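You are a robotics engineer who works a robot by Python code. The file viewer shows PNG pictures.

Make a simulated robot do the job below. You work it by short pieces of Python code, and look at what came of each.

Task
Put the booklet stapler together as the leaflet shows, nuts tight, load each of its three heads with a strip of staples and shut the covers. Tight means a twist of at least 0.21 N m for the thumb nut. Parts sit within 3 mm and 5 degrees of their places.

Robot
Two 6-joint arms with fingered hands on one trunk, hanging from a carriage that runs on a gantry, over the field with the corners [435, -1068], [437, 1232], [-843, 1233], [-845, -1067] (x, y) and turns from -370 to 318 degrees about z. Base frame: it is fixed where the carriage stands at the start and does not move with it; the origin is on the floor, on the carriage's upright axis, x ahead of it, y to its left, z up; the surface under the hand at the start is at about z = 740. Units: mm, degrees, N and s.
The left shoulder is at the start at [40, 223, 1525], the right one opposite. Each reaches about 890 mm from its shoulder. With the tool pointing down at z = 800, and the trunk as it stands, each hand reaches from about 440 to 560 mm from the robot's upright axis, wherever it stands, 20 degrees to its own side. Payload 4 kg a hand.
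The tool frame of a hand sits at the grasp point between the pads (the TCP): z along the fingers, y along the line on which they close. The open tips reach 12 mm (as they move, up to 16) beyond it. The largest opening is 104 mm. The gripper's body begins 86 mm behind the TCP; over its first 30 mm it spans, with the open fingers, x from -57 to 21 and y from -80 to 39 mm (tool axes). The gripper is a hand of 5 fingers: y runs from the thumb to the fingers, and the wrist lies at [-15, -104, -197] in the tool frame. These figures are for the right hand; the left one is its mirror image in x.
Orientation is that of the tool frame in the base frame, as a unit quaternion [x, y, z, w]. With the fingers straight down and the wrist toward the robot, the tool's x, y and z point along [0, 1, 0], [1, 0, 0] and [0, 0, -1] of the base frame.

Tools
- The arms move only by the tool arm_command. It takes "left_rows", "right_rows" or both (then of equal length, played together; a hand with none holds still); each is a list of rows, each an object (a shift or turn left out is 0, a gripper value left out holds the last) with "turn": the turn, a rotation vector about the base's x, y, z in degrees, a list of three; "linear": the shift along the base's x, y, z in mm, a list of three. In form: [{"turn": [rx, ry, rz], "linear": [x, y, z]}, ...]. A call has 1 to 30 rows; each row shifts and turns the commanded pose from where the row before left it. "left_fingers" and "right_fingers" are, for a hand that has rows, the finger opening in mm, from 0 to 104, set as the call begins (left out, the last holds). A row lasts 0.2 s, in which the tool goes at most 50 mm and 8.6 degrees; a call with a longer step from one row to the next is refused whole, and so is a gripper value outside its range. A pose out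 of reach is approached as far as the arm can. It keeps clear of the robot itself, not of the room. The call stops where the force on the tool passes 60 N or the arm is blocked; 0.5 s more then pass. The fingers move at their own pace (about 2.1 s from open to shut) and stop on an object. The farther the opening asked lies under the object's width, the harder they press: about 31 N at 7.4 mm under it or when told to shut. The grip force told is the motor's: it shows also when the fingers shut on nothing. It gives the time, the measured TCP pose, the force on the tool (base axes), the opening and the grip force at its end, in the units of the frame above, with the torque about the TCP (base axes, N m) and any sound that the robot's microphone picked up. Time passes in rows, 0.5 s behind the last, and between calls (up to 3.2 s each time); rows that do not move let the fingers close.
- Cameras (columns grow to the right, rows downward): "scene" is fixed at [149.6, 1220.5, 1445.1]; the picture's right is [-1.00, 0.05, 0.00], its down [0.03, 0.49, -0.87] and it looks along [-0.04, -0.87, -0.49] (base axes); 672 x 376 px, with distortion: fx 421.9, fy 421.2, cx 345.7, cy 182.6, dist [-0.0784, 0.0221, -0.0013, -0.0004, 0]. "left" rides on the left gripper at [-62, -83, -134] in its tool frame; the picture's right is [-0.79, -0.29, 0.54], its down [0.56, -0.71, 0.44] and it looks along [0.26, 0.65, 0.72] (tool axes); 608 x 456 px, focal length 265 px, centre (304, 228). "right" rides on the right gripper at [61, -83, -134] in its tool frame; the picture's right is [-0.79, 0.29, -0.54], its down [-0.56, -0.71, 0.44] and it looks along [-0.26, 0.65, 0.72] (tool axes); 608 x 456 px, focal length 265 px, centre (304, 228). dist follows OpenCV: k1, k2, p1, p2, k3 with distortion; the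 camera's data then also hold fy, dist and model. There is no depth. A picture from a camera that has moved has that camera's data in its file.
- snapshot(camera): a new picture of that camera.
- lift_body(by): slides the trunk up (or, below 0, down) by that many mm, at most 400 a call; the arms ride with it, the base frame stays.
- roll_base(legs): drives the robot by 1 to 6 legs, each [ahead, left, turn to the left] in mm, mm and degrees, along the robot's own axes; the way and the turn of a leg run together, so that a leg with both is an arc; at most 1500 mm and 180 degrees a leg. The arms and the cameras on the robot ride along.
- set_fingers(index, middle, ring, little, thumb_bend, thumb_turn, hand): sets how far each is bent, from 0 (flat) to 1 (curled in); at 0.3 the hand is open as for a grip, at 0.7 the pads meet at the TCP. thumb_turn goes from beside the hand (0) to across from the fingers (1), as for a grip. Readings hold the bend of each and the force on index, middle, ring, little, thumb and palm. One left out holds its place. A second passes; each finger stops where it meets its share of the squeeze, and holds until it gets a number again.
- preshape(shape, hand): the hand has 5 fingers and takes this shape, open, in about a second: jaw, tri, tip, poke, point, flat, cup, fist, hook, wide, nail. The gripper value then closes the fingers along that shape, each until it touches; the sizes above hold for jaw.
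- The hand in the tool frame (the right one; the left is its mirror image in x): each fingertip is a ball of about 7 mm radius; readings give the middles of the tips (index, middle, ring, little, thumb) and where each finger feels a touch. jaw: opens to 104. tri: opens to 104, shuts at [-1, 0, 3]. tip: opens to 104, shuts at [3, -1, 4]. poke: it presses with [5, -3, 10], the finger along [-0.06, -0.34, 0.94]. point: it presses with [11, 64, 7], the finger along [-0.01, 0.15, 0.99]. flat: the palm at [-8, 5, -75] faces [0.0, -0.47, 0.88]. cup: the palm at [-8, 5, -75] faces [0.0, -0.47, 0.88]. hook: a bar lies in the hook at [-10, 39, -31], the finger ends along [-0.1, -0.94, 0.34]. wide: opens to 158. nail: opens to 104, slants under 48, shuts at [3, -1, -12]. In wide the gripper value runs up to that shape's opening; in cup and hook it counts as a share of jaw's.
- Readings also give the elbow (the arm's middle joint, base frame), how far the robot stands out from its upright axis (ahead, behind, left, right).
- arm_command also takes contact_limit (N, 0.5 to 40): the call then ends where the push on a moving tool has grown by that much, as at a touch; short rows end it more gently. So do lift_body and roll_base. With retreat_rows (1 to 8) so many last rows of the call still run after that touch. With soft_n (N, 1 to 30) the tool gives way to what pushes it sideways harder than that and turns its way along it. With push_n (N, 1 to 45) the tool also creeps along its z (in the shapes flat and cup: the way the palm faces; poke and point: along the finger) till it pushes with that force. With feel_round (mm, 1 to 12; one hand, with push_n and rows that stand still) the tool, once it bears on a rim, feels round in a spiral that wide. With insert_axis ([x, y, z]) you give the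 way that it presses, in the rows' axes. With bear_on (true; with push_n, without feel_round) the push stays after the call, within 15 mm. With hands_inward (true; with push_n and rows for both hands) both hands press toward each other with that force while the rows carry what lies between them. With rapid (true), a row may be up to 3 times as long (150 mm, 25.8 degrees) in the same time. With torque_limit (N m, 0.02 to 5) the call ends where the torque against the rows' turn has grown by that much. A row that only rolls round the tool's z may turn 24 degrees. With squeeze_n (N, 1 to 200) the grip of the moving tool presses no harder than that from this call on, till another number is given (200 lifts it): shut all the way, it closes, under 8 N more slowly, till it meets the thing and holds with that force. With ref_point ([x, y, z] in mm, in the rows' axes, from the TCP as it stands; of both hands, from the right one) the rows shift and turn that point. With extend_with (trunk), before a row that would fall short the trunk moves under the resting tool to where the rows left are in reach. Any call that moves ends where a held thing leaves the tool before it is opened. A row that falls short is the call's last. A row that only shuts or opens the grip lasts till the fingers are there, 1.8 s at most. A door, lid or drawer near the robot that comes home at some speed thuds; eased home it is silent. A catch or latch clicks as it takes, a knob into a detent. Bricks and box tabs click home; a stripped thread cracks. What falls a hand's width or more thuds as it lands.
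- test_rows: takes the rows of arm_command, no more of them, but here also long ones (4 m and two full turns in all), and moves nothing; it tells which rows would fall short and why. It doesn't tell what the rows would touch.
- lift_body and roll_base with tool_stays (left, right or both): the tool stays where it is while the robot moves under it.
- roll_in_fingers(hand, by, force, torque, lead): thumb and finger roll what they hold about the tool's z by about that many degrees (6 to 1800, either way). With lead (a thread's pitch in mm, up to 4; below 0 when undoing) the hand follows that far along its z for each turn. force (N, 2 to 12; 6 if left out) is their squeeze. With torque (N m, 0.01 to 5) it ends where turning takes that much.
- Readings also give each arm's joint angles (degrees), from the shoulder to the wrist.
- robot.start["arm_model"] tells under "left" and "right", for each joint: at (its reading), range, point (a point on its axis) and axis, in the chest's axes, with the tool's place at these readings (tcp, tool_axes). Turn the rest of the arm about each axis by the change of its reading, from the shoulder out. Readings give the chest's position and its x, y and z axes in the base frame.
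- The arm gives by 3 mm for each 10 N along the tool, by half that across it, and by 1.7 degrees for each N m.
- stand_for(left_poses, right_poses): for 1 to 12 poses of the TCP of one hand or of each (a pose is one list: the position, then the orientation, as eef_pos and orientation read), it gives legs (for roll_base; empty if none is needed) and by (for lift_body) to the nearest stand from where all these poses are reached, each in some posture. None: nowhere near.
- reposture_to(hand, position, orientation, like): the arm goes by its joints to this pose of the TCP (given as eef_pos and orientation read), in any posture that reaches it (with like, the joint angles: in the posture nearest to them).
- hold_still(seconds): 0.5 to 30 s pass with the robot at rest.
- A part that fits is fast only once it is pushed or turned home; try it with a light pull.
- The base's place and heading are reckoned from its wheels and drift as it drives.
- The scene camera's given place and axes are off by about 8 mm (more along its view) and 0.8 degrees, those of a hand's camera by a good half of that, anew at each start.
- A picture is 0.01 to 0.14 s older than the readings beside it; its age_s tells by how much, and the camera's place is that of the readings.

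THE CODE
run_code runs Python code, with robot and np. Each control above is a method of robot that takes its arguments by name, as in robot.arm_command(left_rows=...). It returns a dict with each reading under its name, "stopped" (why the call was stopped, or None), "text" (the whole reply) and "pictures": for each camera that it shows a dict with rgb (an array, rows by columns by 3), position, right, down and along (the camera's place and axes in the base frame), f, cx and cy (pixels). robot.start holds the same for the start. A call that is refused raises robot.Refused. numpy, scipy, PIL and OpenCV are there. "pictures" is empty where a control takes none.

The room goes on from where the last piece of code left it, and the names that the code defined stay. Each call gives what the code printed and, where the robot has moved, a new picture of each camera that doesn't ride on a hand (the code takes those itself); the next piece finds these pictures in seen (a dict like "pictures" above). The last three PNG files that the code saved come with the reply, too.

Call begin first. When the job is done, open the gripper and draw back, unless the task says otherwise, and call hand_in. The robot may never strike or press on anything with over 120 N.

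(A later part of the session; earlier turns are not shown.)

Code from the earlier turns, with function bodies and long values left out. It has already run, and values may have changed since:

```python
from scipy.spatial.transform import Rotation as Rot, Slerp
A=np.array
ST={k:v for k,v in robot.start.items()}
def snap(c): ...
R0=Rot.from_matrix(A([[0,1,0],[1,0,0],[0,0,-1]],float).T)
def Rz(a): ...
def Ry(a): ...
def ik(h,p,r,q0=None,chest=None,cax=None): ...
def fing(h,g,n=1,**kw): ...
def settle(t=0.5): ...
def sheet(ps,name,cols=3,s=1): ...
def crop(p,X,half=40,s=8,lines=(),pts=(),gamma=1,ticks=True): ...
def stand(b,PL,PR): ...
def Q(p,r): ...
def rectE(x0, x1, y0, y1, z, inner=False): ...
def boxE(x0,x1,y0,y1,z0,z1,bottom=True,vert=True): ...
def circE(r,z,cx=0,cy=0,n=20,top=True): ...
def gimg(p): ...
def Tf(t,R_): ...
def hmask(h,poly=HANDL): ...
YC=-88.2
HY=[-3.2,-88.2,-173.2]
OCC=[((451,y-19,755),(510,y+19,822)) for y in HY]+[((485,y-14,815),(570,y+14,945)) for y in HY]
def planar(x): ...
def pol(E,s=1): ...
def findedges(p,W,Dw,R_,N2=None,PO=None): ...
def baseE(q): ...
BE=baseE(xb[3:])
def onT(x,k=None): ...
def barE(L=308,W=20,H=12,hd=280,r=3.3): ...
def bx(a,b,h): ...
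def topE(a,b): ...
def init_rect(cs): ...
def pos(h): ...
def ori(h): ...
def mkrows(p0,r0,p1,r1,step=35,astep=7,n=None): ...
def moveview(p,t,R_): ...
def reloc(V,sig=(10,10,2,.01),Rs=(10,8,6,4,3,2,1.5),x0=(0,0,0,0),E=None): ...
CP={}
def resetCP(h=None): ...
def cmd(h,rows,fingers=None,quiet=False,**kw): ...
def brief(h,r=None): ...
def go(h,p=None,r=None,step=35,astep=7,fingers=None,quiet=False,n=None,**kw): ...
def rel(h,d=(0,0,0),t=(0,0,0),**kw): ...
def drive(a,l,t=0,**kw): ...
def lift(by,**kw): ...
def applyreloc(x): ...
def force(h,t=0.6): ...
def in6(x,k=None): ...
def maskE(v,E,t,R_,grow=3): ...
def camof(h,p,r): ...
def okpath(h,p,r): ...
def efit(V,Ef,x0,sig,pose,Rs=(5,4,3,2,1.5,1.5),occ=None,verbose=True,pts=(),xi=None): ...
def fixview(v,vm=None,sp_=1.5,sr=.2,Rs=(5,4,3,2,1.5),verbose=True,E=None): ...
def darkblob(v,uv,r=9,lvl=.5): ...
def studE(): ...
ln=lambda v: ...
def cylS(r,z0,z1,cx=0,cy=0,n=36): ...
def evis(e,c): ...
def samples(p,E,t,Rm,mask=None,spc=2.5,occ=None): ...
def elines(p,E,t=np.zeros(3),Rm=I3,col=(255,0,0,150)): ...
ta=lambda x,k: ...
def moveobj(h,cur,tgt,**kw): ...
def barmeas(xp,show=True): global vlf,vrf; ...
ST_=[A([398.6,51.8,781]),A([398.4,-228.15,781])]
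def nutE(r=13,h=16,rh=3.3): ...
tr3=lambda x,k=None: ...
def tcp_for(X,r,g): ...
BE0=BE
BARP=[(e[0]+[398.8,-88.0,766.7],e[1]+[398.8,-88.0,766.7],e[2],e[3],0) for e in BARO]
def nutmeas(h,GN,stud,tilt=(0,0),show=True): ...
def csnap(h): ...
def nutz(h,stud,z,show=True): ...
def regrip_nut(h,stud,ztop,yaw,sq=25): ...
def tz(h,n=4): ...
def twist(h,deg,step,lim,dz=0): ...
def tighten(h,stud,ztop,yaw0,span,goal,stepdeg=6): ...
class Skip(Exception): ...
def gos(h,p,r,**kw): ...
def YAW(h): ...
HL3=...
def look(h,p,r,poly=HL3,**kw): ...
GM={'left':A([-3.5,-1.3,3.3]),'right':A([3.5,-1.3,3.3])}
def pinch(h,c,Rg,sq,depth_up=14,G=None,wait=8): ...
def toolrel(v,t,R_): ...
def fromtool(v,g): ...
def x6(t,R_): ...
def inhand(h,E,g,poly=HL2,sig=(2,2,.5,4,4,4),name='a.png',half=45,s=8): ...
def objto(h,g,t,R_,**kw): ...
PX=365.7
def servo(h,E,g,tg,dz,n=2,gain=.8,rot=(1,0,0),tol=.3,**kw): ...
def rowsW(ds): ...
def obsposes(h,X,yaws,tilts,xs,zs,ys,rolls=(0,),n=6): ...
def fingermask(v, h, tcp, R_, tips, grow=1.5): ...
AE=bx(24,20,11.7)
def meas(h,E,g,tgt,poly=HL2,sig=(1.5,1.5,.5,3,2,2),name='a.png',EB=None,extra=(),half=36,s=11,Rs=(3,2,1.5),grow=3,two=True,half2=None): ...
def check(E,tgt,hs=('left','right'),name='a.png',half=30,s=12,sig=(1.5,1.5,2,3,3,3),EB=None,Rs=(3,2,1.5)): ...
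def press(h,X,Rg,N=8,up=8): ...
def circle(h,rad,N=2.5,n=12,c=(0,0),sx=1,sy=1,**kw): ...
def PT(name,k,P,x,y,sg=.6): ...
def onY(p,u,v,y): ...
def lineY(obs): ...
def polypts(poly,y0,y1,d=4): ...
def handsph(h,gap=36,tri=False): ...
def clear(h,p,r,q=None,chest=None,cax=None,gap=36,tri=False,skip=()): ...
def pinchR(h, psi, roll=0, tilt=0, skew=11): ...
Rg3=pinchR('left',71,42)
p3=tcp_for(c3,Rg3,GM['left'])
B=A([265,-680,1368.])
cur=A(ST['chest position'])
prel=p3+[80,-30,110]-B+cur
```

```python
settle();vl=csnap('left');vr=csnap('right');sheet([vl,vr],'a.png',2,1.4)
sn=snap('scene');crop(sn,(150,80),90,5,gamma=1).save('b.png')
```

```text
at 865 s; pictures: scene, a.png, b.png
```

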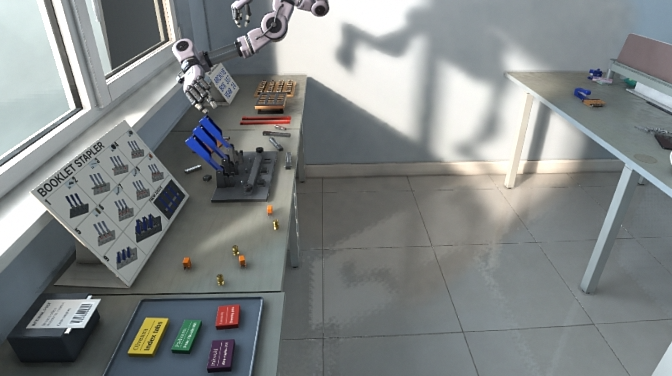

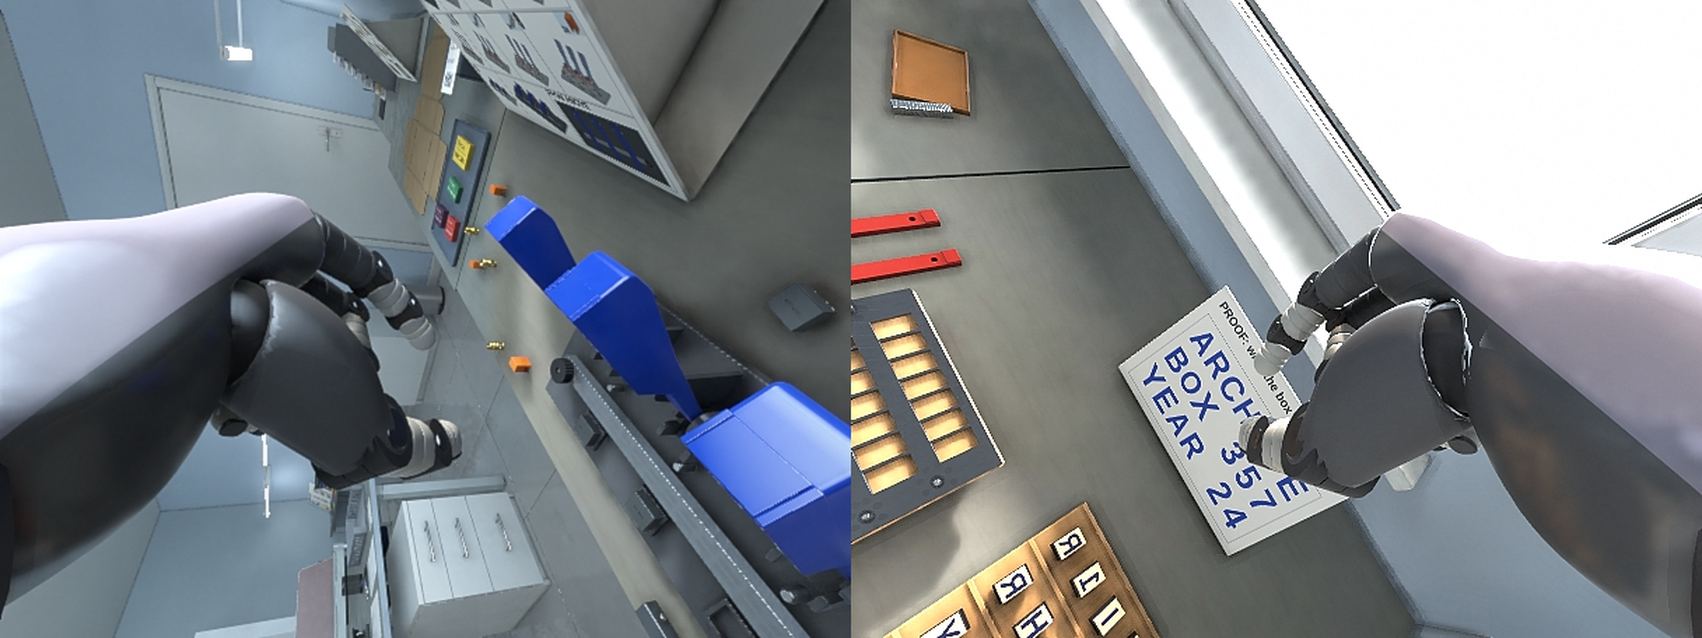

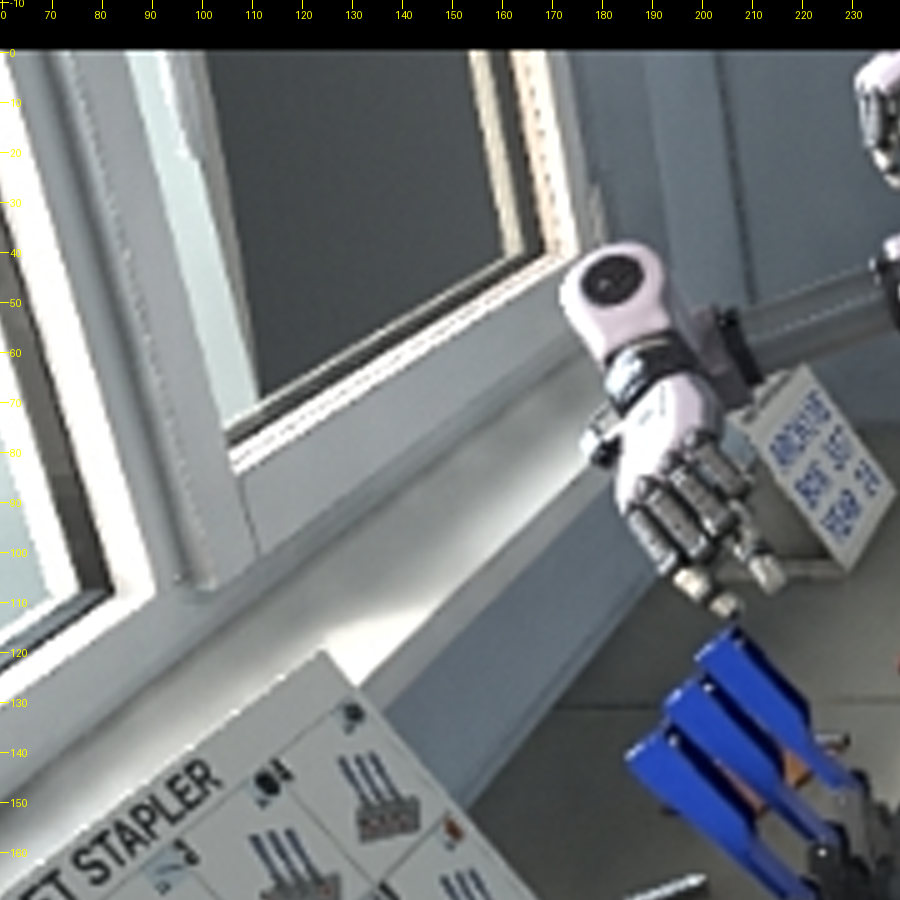

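```python
drive(118,0)
lift(-126,contact_limit=8)
settle();v=csnap('left');v['mask']=hmask('left',HL3)
BK=[rectE(339,512,YC-173.65,YC+173.65,754)[1]]
x=efit([v],AE,[560.3,-69.7,752.6,71],[5,5,.1,3],onT,Rs=(8,6,4,3,2,1.5))
sheet([crop(v,(350,250),220,2,elines(v,AE,*onT(x))+elines(v,BE+BK,col=(0,255,255,150)),gamma=.6),crop(v,x[:3],40,11,elines(v,AE,*onT(x)),gamma=.6)],'a.png',2)
```

```text
base [258.4, -674.5, -0.1] [262.6, -677.6, 1496.4] None L [632.5 -95.  991.6] R [ 662.7 -967.5 1110.5]
chest [263.6, -675.7, 1370.9] None L [632.8 -94.3 865.4] R [ 663.4 -967.1  985.7]
fit [561.37, -67.69, 752.6, 71.03] sd [0.42, 0.34, 0.1, 1.77] n 32 / 38 med 0.33
at 875 s; pictures: scene, a.png
```

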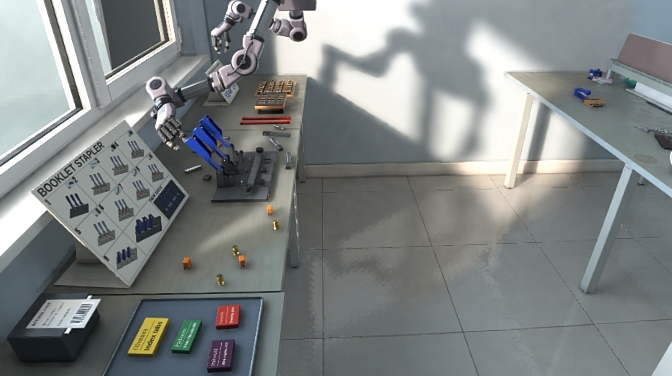

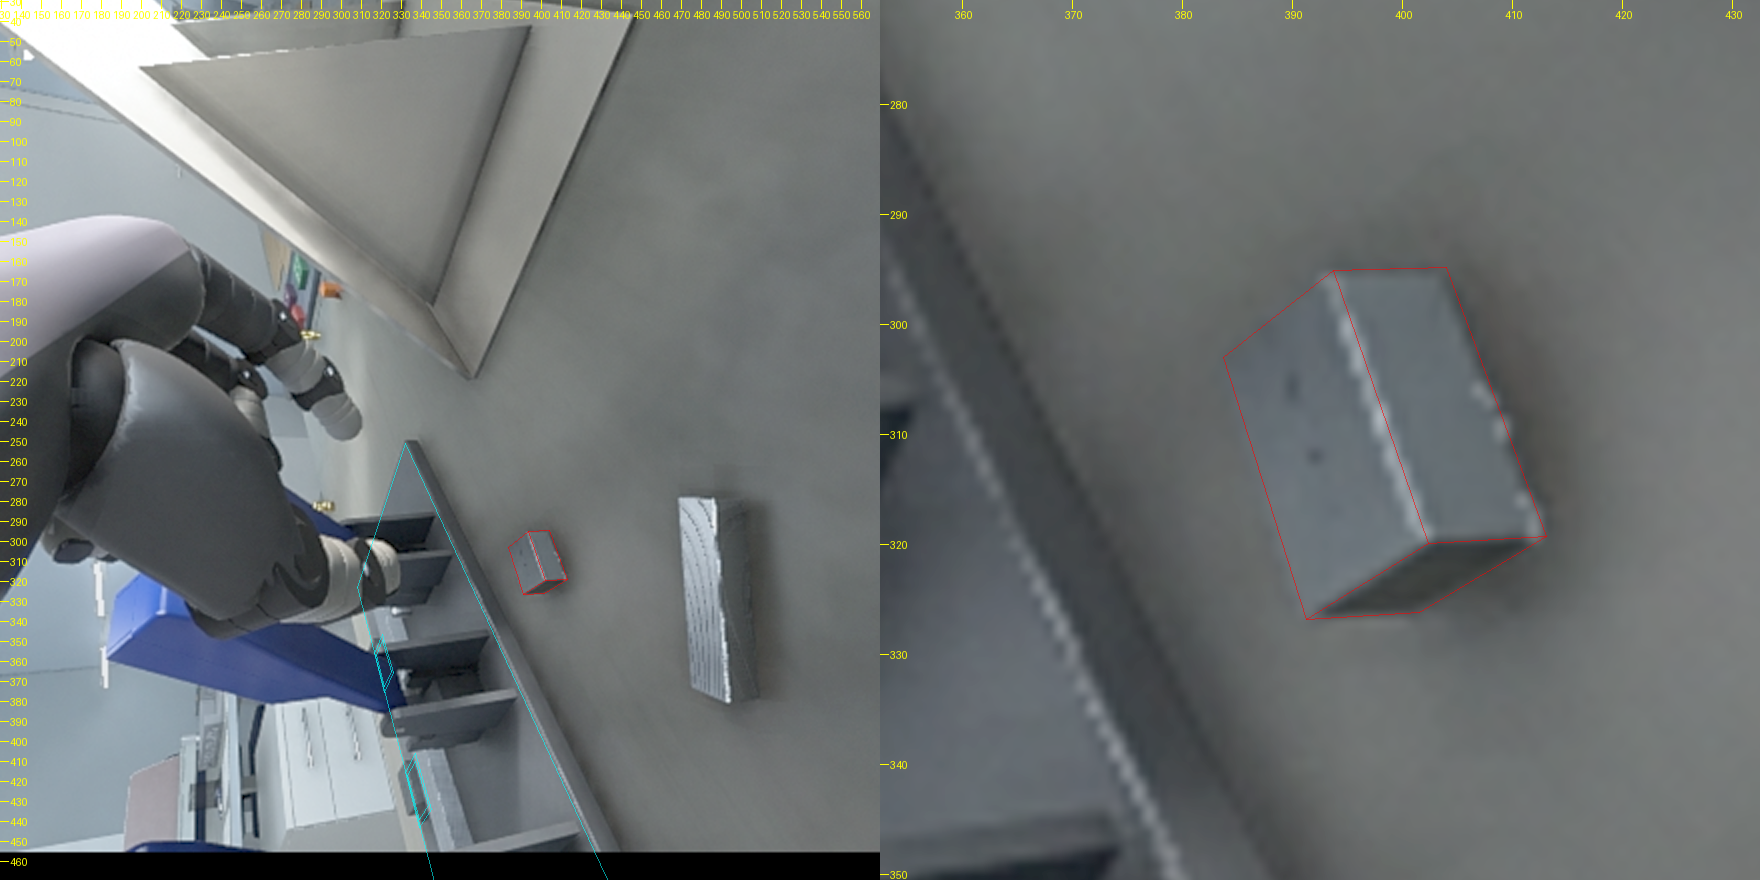

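```python
gos('left',p3+[45,-15,65],Rg3,step=10,contact_limit=4,quiet=True);settle();va=csnap('left');va['mask']=hmask('left',HL3)
gos('left',p3+[12,-2,25],Rg3,step=8,contact_limit=4);settle();vb=csnap('left');vb['mask']=hmask('left',HL3)
for w in(va,vb): efit([w],AE,x,[3,3,.1,3],onT,Rs=(6,4,3,2,1.5))
xa=efit([v,va,vb],AE,x,[3,3,1,3],onT,Rs=(5,4,3,2,1.5))
sheet([crop(vb,(350,250),220,2,elines(vb,AE,*onT(xa))+elines(vb,BE+BK,col=(0,255,255,150)),gamma=.6),crop(vb,xa[:3],40,11,elines(vb,AE,*onT(xa)),gamma=.6)],'a.png',2)
```

```text
l p=[572.1 -71.8 780.1] ZYX=[79.2 -7.4 41.3] F=[0.3 0.3 1.5] T=[-0.01, -0.03, -0.01] gap=36.1 gf=0.1 ff=[0.1, 0.1, 0.0, 0.0, 0.0, 0.1]
fit [560.23, -68.15, 752.6, 71.85] sd [0.33, 0.31, 0.1, 1.48] n 43 / 47 med 0.24
fit [561.32, -68.88, 752.59, 72.22] sd [0.31, 0.31, 0.1, 1.22] n 46 / 56 med 0.26
fit [559.19, -66.99, 751.39, 72.24] sd [0.66, 0.58, 0.47, 0.94] n 122 / 141 med 0.28
at 882 s; pictures: scene, a.png
```

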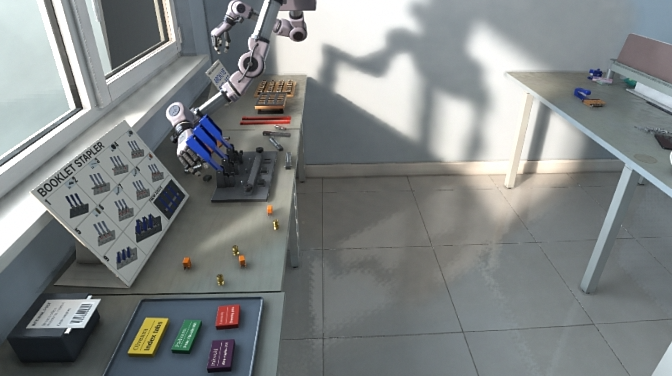

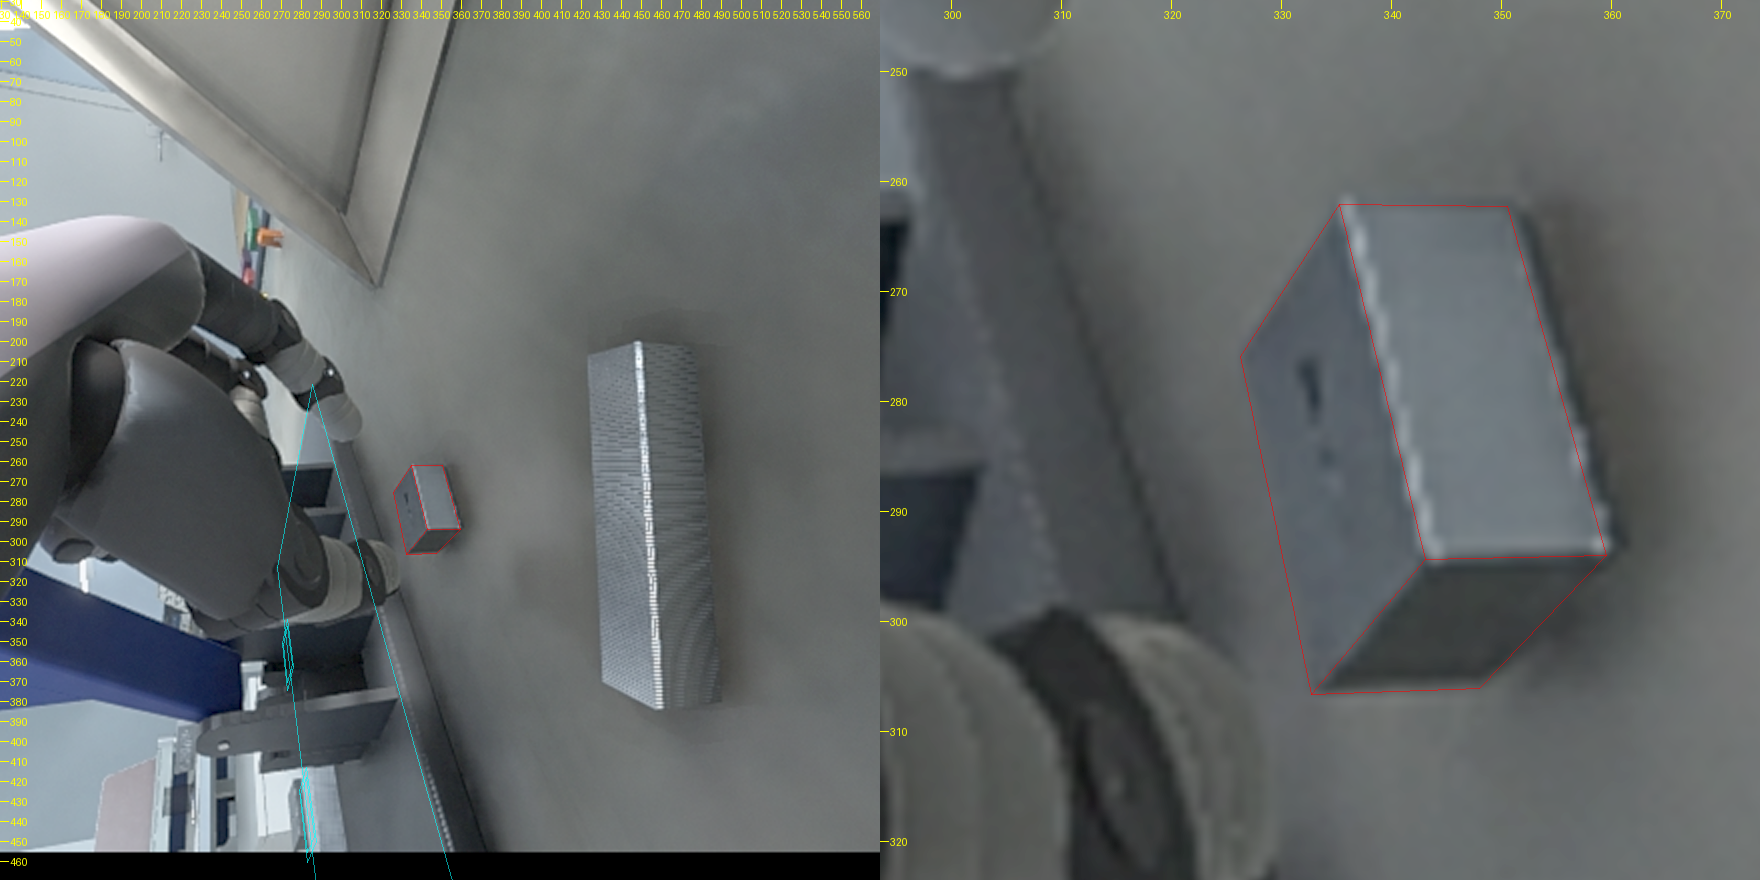

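```python
VS1=[v,va,vb]
c3=A([560.3,-68,749.8]);Rg3=pinchR('left',72,42);p3=tcp_for(c3,Rg3,GM['left'])
go('left',p3+[0,0,12],Rg3,step=5,quiet=True)
r=go('left',p3,Rg3,step=1.5,contact_limit=2.5)
if r['stopped']: rel('left',[0,0,1])
fing('left',0,8,squeeze_n=9,quiet=True);fing('left',0,4)
g=(Rg3.inv().apply(A([560.3,-68,752.3])-CP['left'][0]),Rg3.inv()*Rz(72))
rel('left',[3,0,12],step=3,contact_limit=4)
g3,v=inhand('left',AE,g,sig=(1.5,1.5,1.5,4,4,4),half=35,s=8)
```

```text
l p=[561.3 -64.9 757.1] ZYX=[80.3 -7.5 41.4] F=[-0.7 -0.9  0.2] T=[-0.01, -0.02, -0.02] gap=36.1 gf=0.1 ff=[0.0, 0.0, 0.0, 0.0, 0.1, 0.0]
l p=[561.  -64.9 757.1] ZYX=[80.3 -7.5 41.4] F=[ 0.3 -0.8  0.6] T=[0.05, 0.01, 0.03] gap=18.3 gf=8.9 ff=[8.9, 0.1, 0.1, 0.1, 8.9, 0.0]
l p=[561.2 -67.  766.1] ZYX=[80.3 -7.5 41.4] F=[-0.6  0.5 -0.7] T=[0.0, 0.0, 0.02] gap=18.3 gf=8.9 ff=[8.9, 0.1, 0.0, 0.1, 8.9, 0.1]
fit [563.53, -67.71, 764.06, 74.05, 1.69, -0.18] sd [0.85, 0.92, 0.45, 1.6, 1.37, 1.06] n 40 / 41 med 0.08
in tool [-2.7 -0.5  1.6]
at 890 s; pictures: scene, a.png
```

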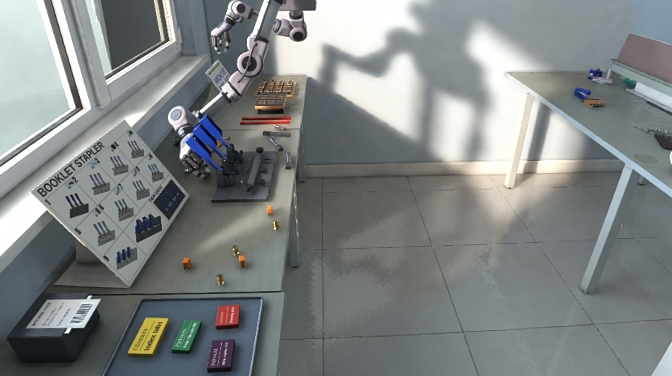

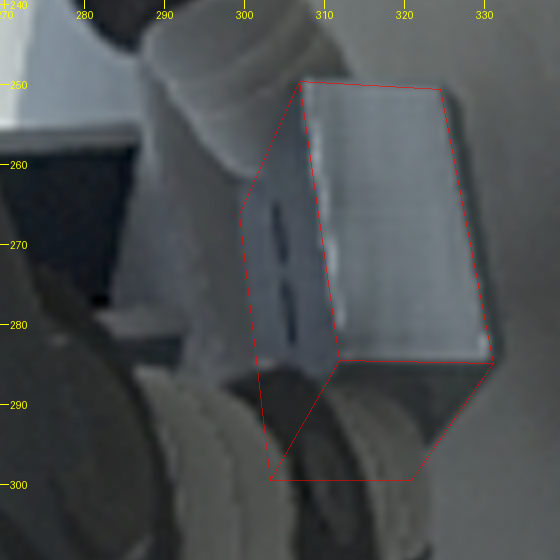

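```python
gl=((g3[0]+g[0])/2,g3[1])
gos('left',p3+[14,-2,28],Rg3,step=8,contact_limit=4,quiet=True)
gos('left',p3+[45,-15,65],Rg3,step=10,contact_limit=4,quiet=True)
gos('left',p3+[75,-30,110],Rg3,step=15,quiet=True)
lift(126)
drive(-330,0)
tg=(A([PX,HY[2],766.6]),Rz(-90))
Rp=tg[1]*gl[1].inv();pp=tg[0]-Rp.apply(gl[0]);print(pp,clear('left',pp,Rp))
out=[]
for bx_ in(-200,-130,-60,0):
    for by in(-450,-380,-320,-260):
      for zc in(1250,1325,1400):
        ch=(bx_,by,zc);q,e,m=ik('left',pp,Rp,[0,20,0,90,50,-80,-80],ch,np.eye(3))
        if e<1: out.append((round(min(m,q[1]+10)),ch,q))
out.sort(key=lambda a:-a[0]);[print(o) for o in out[:14]];
```

```text
chest [262.5, -677.6, 1493.2] None L [634.5 -99.  990.5] R [ 663.6 -967.9 1110.3]
base [-71.6, -674.5, 0.1] [-70.1, -675.5, 1493.7] None L [302.1 -96.7 991. ] R [ 330.3 -965.9 1109.8]
[ 366.4 -173.7  769.6] {'covers': (110, 50), 'forks': (79, 0), 'leaf': (288, 15), 'wall': (444, 50), 'nuts': (22, 3), 'plate': (1, 15), 'table': (27, 0)}
(36, (0, -450, 1325), array([ -25.1,   27.9,    0. ,  107.5,   80.3,  -41. , -117. ]))
(35, (-130, -450, 1250), array([  -4.8,   24.6,    0. ,  104.1,   68.7,  -54.3, -101.1]))
(34, (-60, -450, 1325), array([ -14.5,   24.1,    0. ,  100.4,   76.5,  -46.8, -115.2]))
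(32, (0, -450, 1400), array([ -18.3,   22.3,    0. ,   89.7,   88.4,  -43.6, -134.9]))
(30, (-200, -450, 1250), array([   8.4,   19.7,    0. ,   90.6,   66.8,  -58.9, -105. ]))
(30, (-130, -450, 1325), array([  -1.9,   20.2,    0. ,   89.3,   73.6,  -51.8, -116.2]))
(30, (-60, -450, 1400), array([  -8.4,   19.8,    0. ,   81.9,   84.4,  -47. , -133. ]))
(29, (-60, -450, 1250), array([-18.2,  30.6,   0. , 114.8,  71.1, -46.4, -99.2]))
(27, (-200, -450, 1325), array([  11.5,   16.9,    0. ,   74.3,   72.2,  -54.7, -120.3]))
(27, (-130, -450, 1400), array([   4.4,   17.1,    0. ,   68.9,   81.9,  -50.1, -134.7]))
(25, (-200, -450, 1400), array([  20.9,   14.9,    0. ,   46.9,   82.8,  -52. , -142.9]))
(24, (-60, -380, 1250), array([-16.6,  13.6,   0. , 118.2,  55.5, -55.9, -98.2]))
(23, (0, -380, 1325), array([ -24.5,   13.2,    0. ,  111.3,   63.8,  -47.2, -113.4]))
(22, (0, -450, 1250), array([-30.4,  36.7,   0. , 121.9,  73.4, -37.1, -99.5]))
at 900 s; pictures: scene
```

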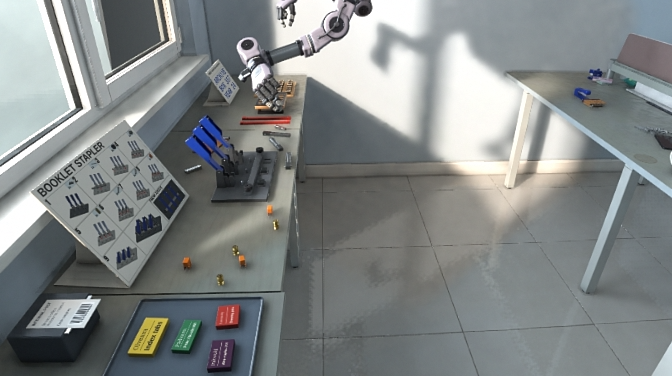

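```python
def simpath(h,wps,chest=None,cax=None,n=8,gap=30,tri=False,verbose=True):
    q=A(ST[h+'_joint angles'],float);p0,r0_=CP[h];worst=[]
    for p,r in wps:
        p=A(p,float);sl=Slerp([0,1],Rot.concatenate([r0_,r]))
        for s in np.linspace(0,1,n+1)[1:]:
            pp_=p0+(p-p0)*s;q2,e,m=ik(h,pp_,sl(s),q,chest,cax);c=clear(h,pp_,sl(s),q2,chest,cax,gap,tri)
            worst.append((e,m,q2[1],abs(q2[5]),np.abs(q2-q).max(),min(v_[0] for v_ in c.values())));q=q2
        p0,r0_=p,r
        if verbose: w=A(worst[-n:]);print(p,q,'e',round(w[:,0].max()),'margin',round(w[:,1].min()),'q2',round(w[:,2].min()),'q6',round(w[:,3].min()),'jump',round(w[:,4].max()),'clear',w[:,5].min())
    return A(worst)
c=A(ST['chest position'])
wps=[([300,-150,990],pinchR('left',40,42)),([300,-200,990],pinchR('left',0,42)),([300,-250,990],pinchR('left',-45,42)),([330,-400,990],Rp)]
_=simpath('left',wps)
```

```text
[ 300. -150.  990.] [ -0.3  13.7   0.   80.7 -45.9 -80.4  45.1] e 0 margin 20 q2 14 q6 80 jump 4 clear 157.0
[ 300. -200.  990.] [-20.   15.2   0.   98.8 -44.1 -49.1  27.6] e 0 margin 36 q2 13 q6 49 jump 4 clear 202.0
[ 300. -250.  990.] [-33.7  27.8   0.  107.2  -8.9 -15.7 -12.9] e 0 margin 32 q2 16 q6 16 jump 12 clear 204.0
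[ 330. -400.  990.] [ -22.6   30.6    0.   114.1   73.7  -43.  -104.1] e 0 margin 28 q2 28 q6 17 jump 19 clear 212.0
at 900 s; pictures: none, as the robot has not moved
```

```python
for p,r in wps: gos('left',p,r,step=20,astep=4,quiet=True)
gos('left',[296,-490,990],Rp,step=20)
drive(70,335)
lift(-169)
gos('right',[430,-420,850],Rz(65)*Ry(-20)*R0,quiet=True)
gos('right',[440,-375,815],Rz(68)*Ry(-35)*R0,quiet=True)
settle();v=csnap('left');xr=reloc([maskE(v,AE,*fromtool(v,gl),5)],(8,8,1,1));vr=csnap('right');vr=fingermask(vr,'left',pos('left'),ori('left'),ST['left_fingertips']);xr2=reloc([vr],(8,8,1,1),x0=xr,Rs=(3,2,1.5))
sheet([crop(v,(350,250),200,2,elines(v,AE,*fromtool(v,gl))+elines(v,BE,*planar(xr),col=(0,255,255,150)),gamma=.6),crop(vr,(370,-150,770),100,4,elines(vr,BE,*planar(xr2),col=(0,255,255,150)),gamma=.7)],'a.png',2)
```

```text
l p=[ 294.4 -489.9  991.2] ZYX=[-83.8  -9.2  41.3] F=[ 0.7 -0.1 -0.6] T=[0.0, 0.01, 0.02] gap=18.5 gf=8.8 ff=[8.7, 0.0, 0.0, 0.0, 8.8, 0.0]
base [3.6, -334.2, -0.1] [0.0, -335.3, 1493.2] None L [ 366.8 -148.8  991.9] R [ 401.8 -623.3 1110.2]
chest [0.3, -335.1, 1326.2] None L [ 364.5 -147.5  822.3] R [ 400.9 -624.9  942.1]
fit [-1.53, 0.18, -0.1, -0.43] sd [0.3, 0.14, 0.14, 0.23] n 182 / 225 med 0.25
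fit [-0.23, -2.94, -0.13, -0.04] sd [0.19, 0.93, 0.12, 0.44] n 182 / 215 med 0.21
at 921 s; pictures: scene, a.png
```

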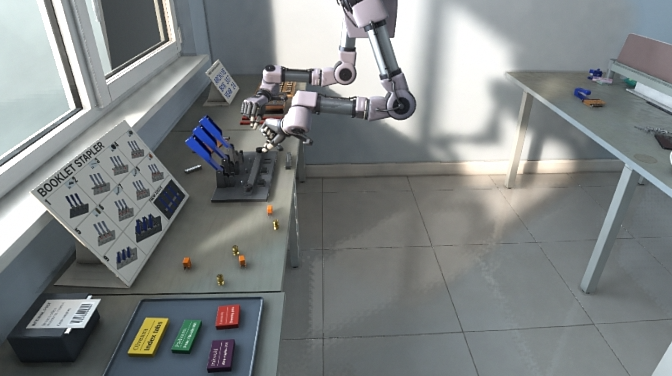

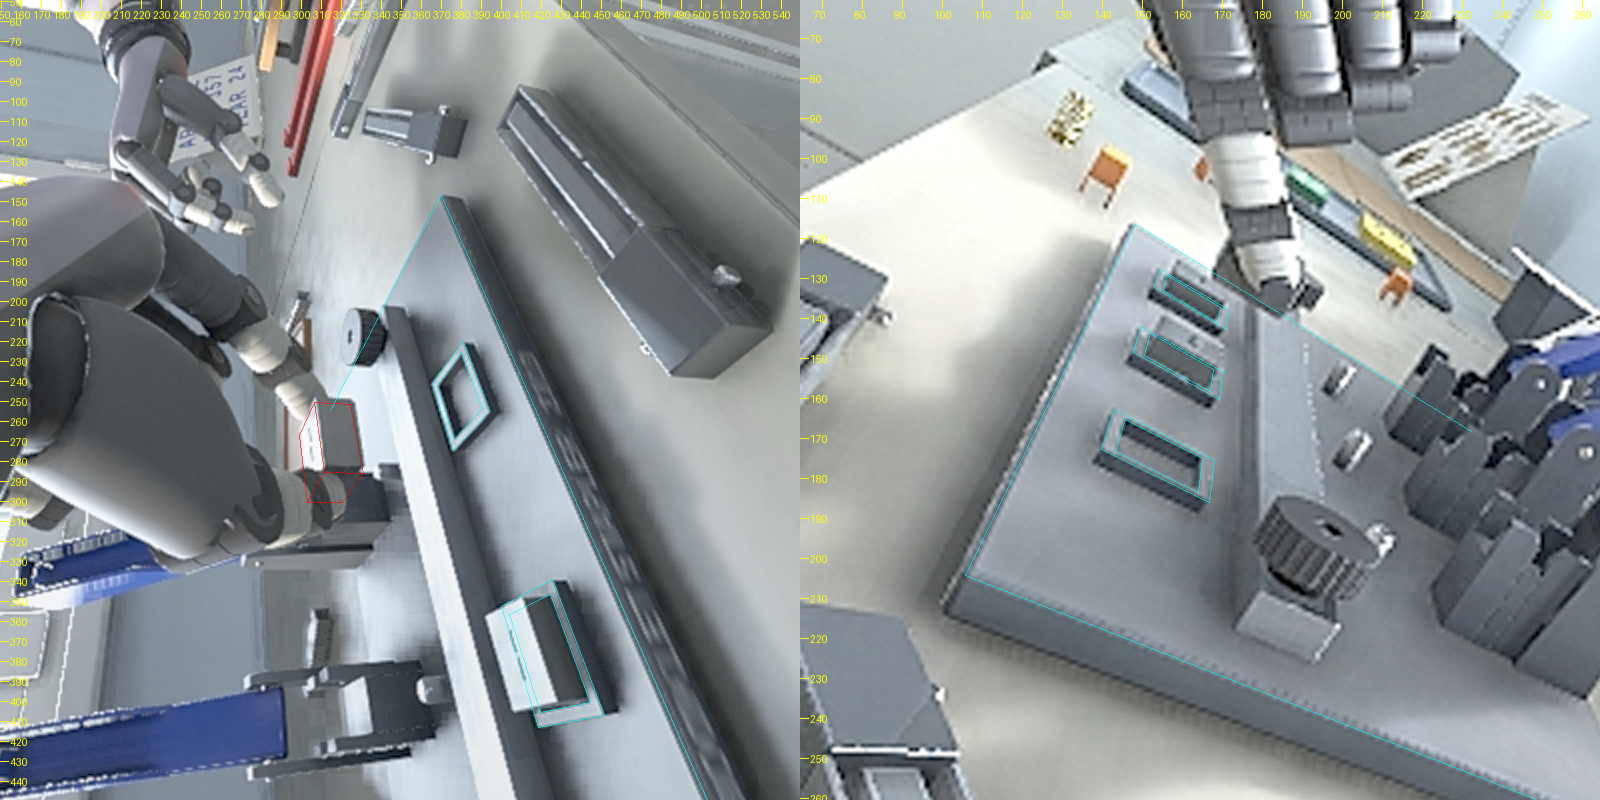

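```python
OCC[:]=[((451,y-19,755),(510,y+19,822)) for y in HY]+[((485,y-14,815),(570,y+14,945)) for y in HY]+[((388.8,-243,755),(408.8,67,766.4))]+[((PX-10,y-12,755),(PX+10,y+12,766.7)) for y in HY[:2]]+[((387,s[1]-12,767),(410,s[1]+12,782.5)) for s in ST_]
NUTP=sum([circE(13.5,783,s[0],s[1],24)+cylS(13.5,773,783,s[0],s[1]) for s in ST_],[])
BE=BE0+BARP+NUTP
applyreloc([-1,-0.6,-0.1,-0.3])
objto('left',gl,tg[0]+[0,0,30],tg[1],step=12,quiet=True)
objto('left',gl,tg[0]+[0,0,12],tg[1],step=6,quiet=True)
cur,g2,vf=meas('left',AE,gl,tg,sig=(1.5,1.5,1.5,3,3,3))
```

```text
TW [-1.4 -0.7  0.6] -0.11
  tool [-3.7 -0.6  0.5]  err [-1.6, -1.26, 12.49] [-0.1  0.1  0.1] n 50 med 0.27 fix [ 0.8  1.2 -0.6] [ 1.1 -0.2 -0.2]
at 924 s; pictures: scene, a.png
```

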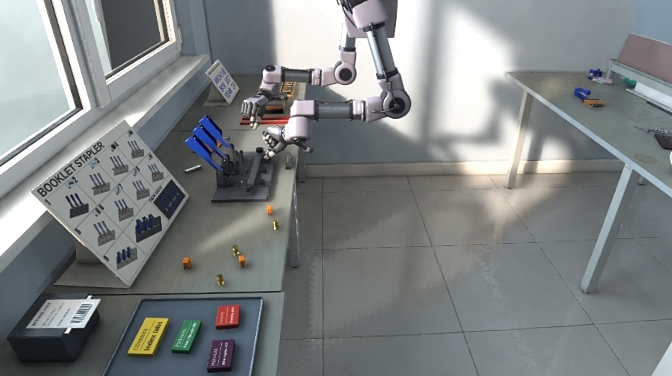

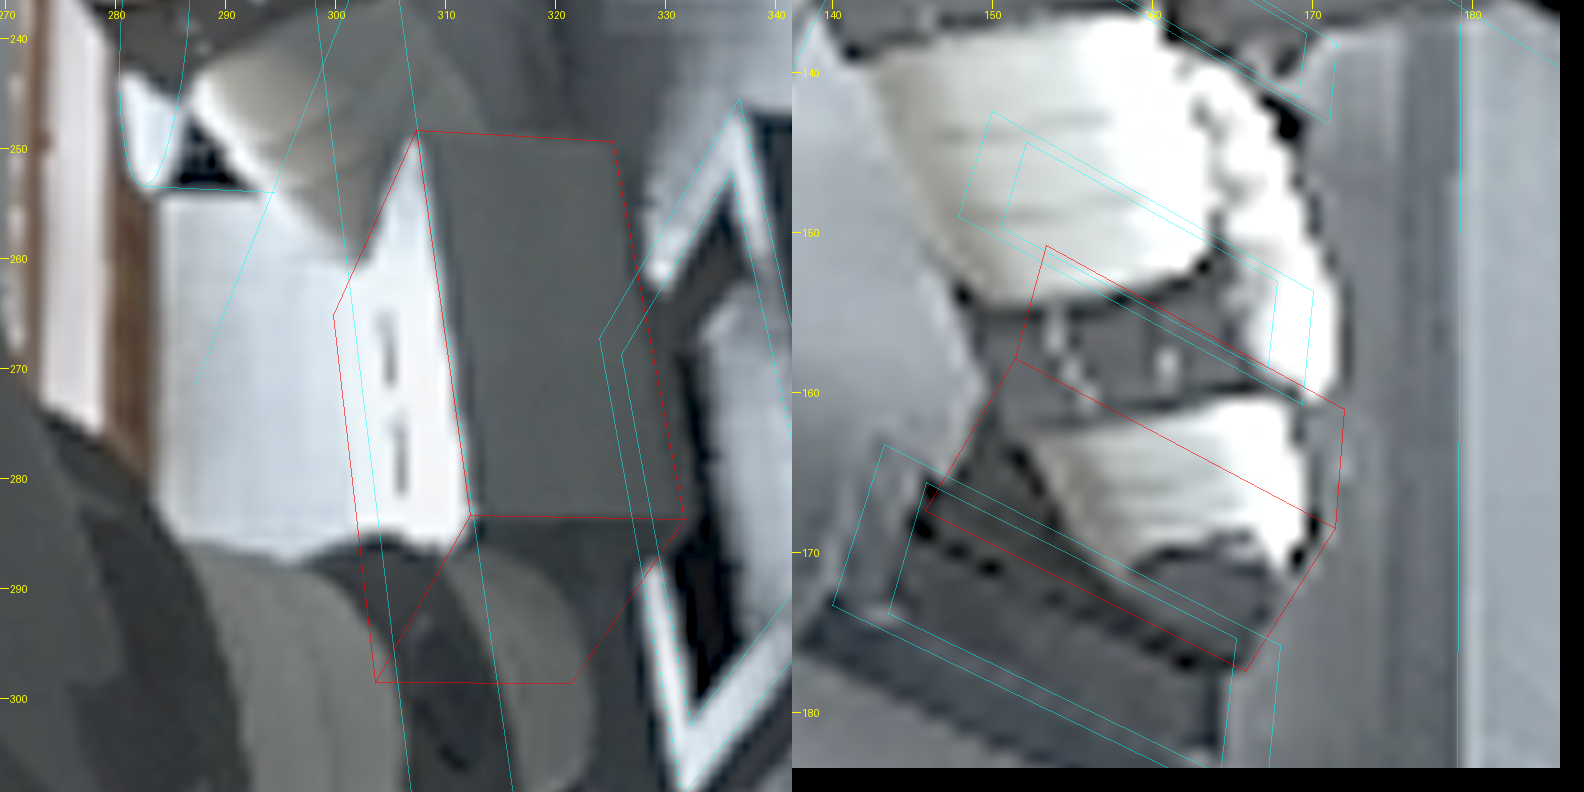

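```python
import inspect
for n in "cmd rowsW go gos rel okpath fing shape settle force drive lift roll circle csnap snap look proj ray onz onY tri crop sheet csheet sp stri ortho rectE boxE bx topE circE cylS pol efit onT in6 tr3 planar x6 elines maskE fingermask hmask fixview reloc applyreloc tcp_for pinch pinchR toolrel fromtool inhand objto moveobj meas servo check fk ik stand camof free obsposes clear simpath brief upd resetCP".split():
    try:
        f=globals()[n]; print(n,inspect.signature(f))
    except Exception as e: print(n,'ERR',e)
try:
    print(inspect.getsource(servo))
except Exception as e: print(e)
print(pos('left'),pos('right'))
```

```text
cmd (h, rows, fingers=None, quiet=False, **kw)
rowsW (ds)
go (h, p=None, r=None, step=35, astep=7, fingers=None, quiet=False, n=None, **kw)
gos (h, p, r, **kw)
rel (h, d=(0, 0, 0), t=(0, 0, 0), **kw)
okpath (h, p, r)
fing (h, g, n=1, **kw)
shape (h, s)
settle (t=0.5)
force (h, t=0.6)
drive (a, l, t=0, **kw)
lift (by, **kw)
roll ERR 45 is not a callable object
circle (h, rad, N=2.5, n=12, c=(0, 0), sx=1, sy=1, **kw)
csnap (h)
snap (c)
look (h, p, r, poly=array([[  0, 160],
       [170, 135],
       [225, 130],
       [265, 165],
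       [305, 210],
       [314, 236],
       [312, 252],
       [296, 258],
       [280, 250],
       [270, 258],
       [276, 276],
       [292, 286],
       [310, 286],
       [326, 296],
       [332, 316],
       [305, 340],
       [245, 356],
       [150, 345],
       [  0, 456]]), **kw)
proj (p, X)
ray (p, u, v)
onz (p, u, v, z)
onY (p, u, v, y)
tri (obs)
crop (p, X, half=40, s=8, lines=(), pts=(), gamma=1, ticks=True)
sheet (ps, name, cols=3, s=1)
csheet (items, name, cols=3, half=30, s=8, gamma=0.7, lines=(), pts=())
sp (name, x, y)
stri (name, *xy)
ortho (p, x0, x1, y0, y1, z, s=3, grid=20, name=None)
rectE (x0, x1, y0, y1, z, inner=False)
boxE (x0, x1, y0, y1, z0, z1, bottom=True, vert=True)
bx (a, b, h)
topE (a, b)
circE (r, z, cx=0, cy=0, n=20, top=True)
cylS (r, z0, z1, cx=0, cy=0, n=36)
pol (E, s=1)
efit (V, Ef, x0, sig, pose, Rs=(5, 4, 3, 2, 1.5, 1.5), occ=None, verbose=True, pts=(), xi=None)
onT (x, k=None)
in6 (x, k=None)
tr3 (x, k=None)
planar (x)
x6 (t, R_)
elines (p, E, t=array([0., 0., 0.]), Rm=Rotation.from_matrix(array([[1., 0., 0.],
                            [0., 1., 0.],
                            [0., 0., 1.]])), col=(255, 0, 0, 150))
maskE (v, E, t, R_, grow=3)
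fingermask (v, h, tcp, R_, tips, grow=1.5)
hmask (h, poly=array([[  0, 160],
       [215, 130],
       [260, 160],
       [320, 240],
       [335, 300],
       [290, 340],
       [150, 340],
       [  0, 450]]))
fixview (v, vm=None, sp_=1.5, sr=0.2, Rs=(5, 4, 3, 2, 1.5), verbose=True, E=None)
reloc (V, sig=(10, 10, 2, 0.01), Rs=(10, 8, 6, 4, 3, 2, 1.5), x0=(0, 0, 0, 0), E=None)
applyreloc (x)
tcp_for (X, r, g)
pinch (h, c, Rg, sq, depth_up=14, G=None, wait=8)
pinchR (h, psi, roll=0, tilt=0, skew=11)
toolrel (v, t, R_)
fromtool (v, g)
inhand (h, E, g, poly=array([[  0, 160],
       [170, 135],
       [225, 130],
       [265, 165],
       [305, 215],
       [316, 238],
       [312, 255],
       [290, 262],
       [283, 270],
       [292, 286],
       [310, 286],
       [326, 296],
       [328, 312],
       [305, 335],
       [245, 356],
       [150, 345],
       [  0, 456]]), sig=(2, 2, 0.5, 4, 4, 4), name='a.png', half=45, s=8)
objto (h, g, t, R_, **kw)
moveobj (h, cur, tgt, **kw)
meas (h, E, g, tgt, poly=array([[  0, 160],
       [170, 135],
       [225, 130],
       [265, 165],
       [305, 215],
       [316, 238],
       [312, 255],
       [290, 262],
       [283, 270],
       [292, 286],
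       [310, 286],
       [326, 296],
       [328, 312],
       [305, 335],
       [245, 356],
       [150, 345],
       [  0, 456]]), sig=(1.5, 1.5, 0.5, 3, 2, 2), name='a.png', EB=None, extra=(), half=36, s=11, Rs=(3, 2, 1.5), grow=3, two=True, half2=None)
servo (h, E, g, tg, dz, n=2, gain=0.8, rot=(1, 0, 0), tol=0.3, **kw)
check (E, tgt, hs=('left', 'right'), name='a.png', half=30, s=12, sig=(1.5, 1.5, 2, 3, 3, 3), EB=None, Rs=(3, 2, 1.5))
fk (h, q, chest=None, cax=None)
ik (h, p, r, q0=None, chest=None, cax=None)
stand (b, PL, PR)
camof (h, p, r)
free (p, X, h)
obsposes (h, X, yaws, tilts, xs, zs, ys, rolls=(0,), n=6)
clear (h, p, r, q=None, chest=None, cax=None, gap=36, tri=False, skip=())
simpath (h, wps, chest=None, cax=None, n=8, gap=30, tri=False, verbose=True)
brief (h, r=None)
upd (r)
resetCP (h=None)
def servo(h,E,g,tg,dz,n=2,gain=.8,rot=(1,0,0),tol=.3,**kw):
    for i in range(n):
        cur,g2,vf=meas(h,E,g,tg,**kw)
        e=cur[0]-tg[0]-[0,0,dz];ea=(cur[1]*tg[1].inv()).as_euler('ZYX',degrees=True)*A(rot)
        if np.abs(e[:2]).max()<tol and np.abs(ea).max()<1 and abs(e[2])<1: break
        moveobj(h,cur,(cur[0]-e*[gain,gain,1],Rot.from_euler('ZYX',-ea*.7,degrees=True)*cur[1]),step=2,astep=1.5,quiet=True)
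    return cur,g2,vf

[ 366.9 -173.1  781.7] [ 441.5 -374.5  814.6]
at 924 s; pictures: none, as the robot has not moved
```

```python
cur,g2,vf=servo('left',AE,gl,tg,9,n=3,gain=.8)
cur,g2,vf=meas('left',AE,gl,tg)
```

```text
tool [-3.8 -0.8  0.4]  err [-1.81, -1.07, 12.48] [ 0.   0.2 -0.4] n 51 med 0.24 fix [ 0.9  1.2 -0.6] [ 1.1 -0.2 -0.4]
  tool [-3.6 -0.6  0.5]  err [-0.09, 1.94, 9.47] [ 0.1 -0.8 -0.5] n 53 med 0.44 fix [ 0.6 -0.2 -0.5] [ 1.1 -0.2 -0.2]
  tool [-3.9 -1.   0.3]  err [-0.53, -2.5, 8.22] [ 0.2  0.4 -1. ] n 46 med 0.27 fix [0.5 0.7 0.2] [ 1.1 -0.1 -0.2]
  tool [-3.4 -0.6  0.5]  err [1.43, -0.56, 8.95] [ 0.2 -1.6 -1. ] n 52 med 0.37 fix [ 0.5  1.4 -0.4] [ 1.  -0.2 -0.1]
at 928 s; pictures: scene, a.png
```

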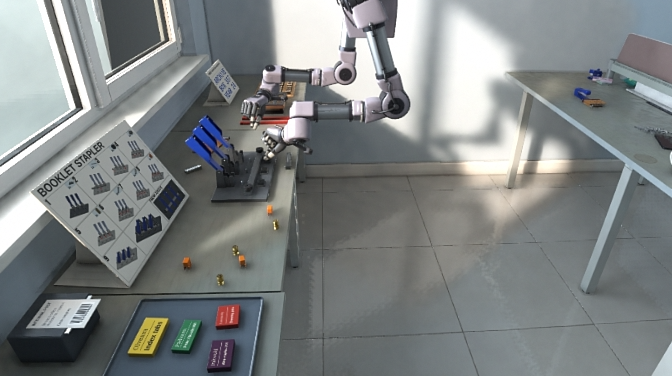

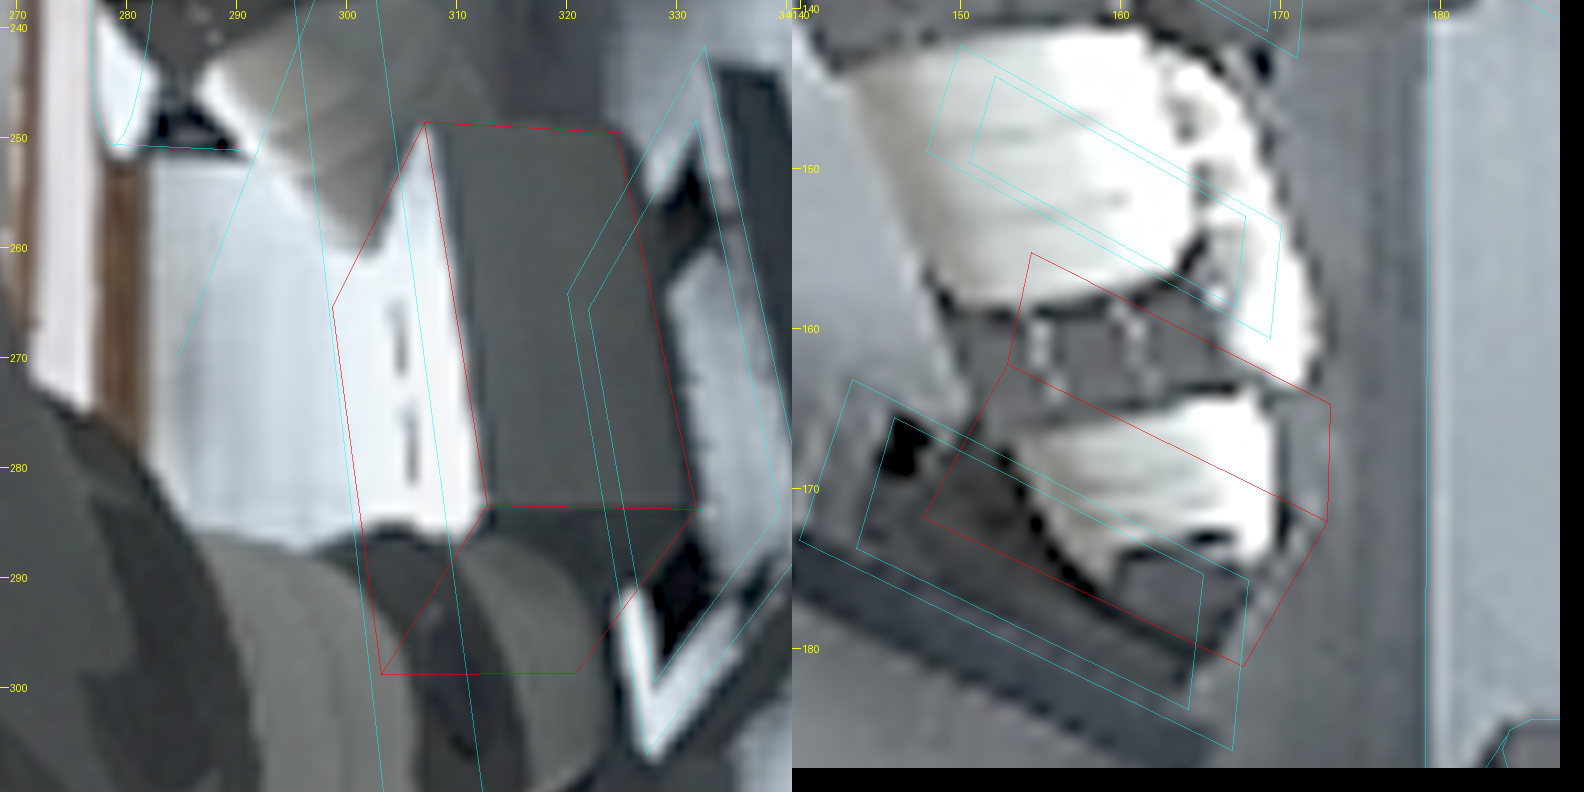

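```python
print(CP['left'][0],pos('left'))
rel('left',(-0.8,0.3,-2),step=1,quiet=True)
print(CP['left'][0],pos('left'))
cur,g2,vf=meas('left',AE,gl,tg)
print(CP['left'][0],pos('left'),vf['tcp'])
cur,g2,vf=meas('left',AE,gl,tg)
print(CP['left'][0],pos('left'),vf['tcp'])
print([ (np.round(e[0],1),np.round(e[1],1)) for e in AE][:4])
```

```text
[ 368.6 -172.7  778.3] [ 369.5 -173.4  778.1]
[ 367.9 -172.2  776.1] [ 368.  -171.1  775.5]
  tool [-3.9 -0.4  1. ]  err [0.6, 0.22, 6.03] [-0.6  1.   0.4] n 45 med 0.34 fix [-0.6  1.3 -0.1] [ 1.1 -0.3 -0.1]
[ 367.9 -172.2  776.1] [ 368.  -171.3  775.5] [ 368.6 -172.6  776. ]
  tool [-3.9 -0.6  0.7]  err [0.26, 0.35, 6.26] [-0.4  0.6  0.1] n 49 med 0.51 fix [-0.4  1.3 -0.2] [ 1.1 -0.1 -0.1]
[ 367.9 -172.2  776.1] [ 368.  -171.3  775.5] [ 368.4 -172.7  776.1]
[(array([-12., -10.,   0.]), array([ 12., -10.,   0.])), (array([ 12., -10.,   0.]), array([12., 10.,  0.])), (array([12., 10.,  0.]), array([-12.,  10.,   0.])), (array([-12.,  10.,   0.]), array([-12., -10.,   0.]))]
at 930 s; pictures: scene, a.png
```

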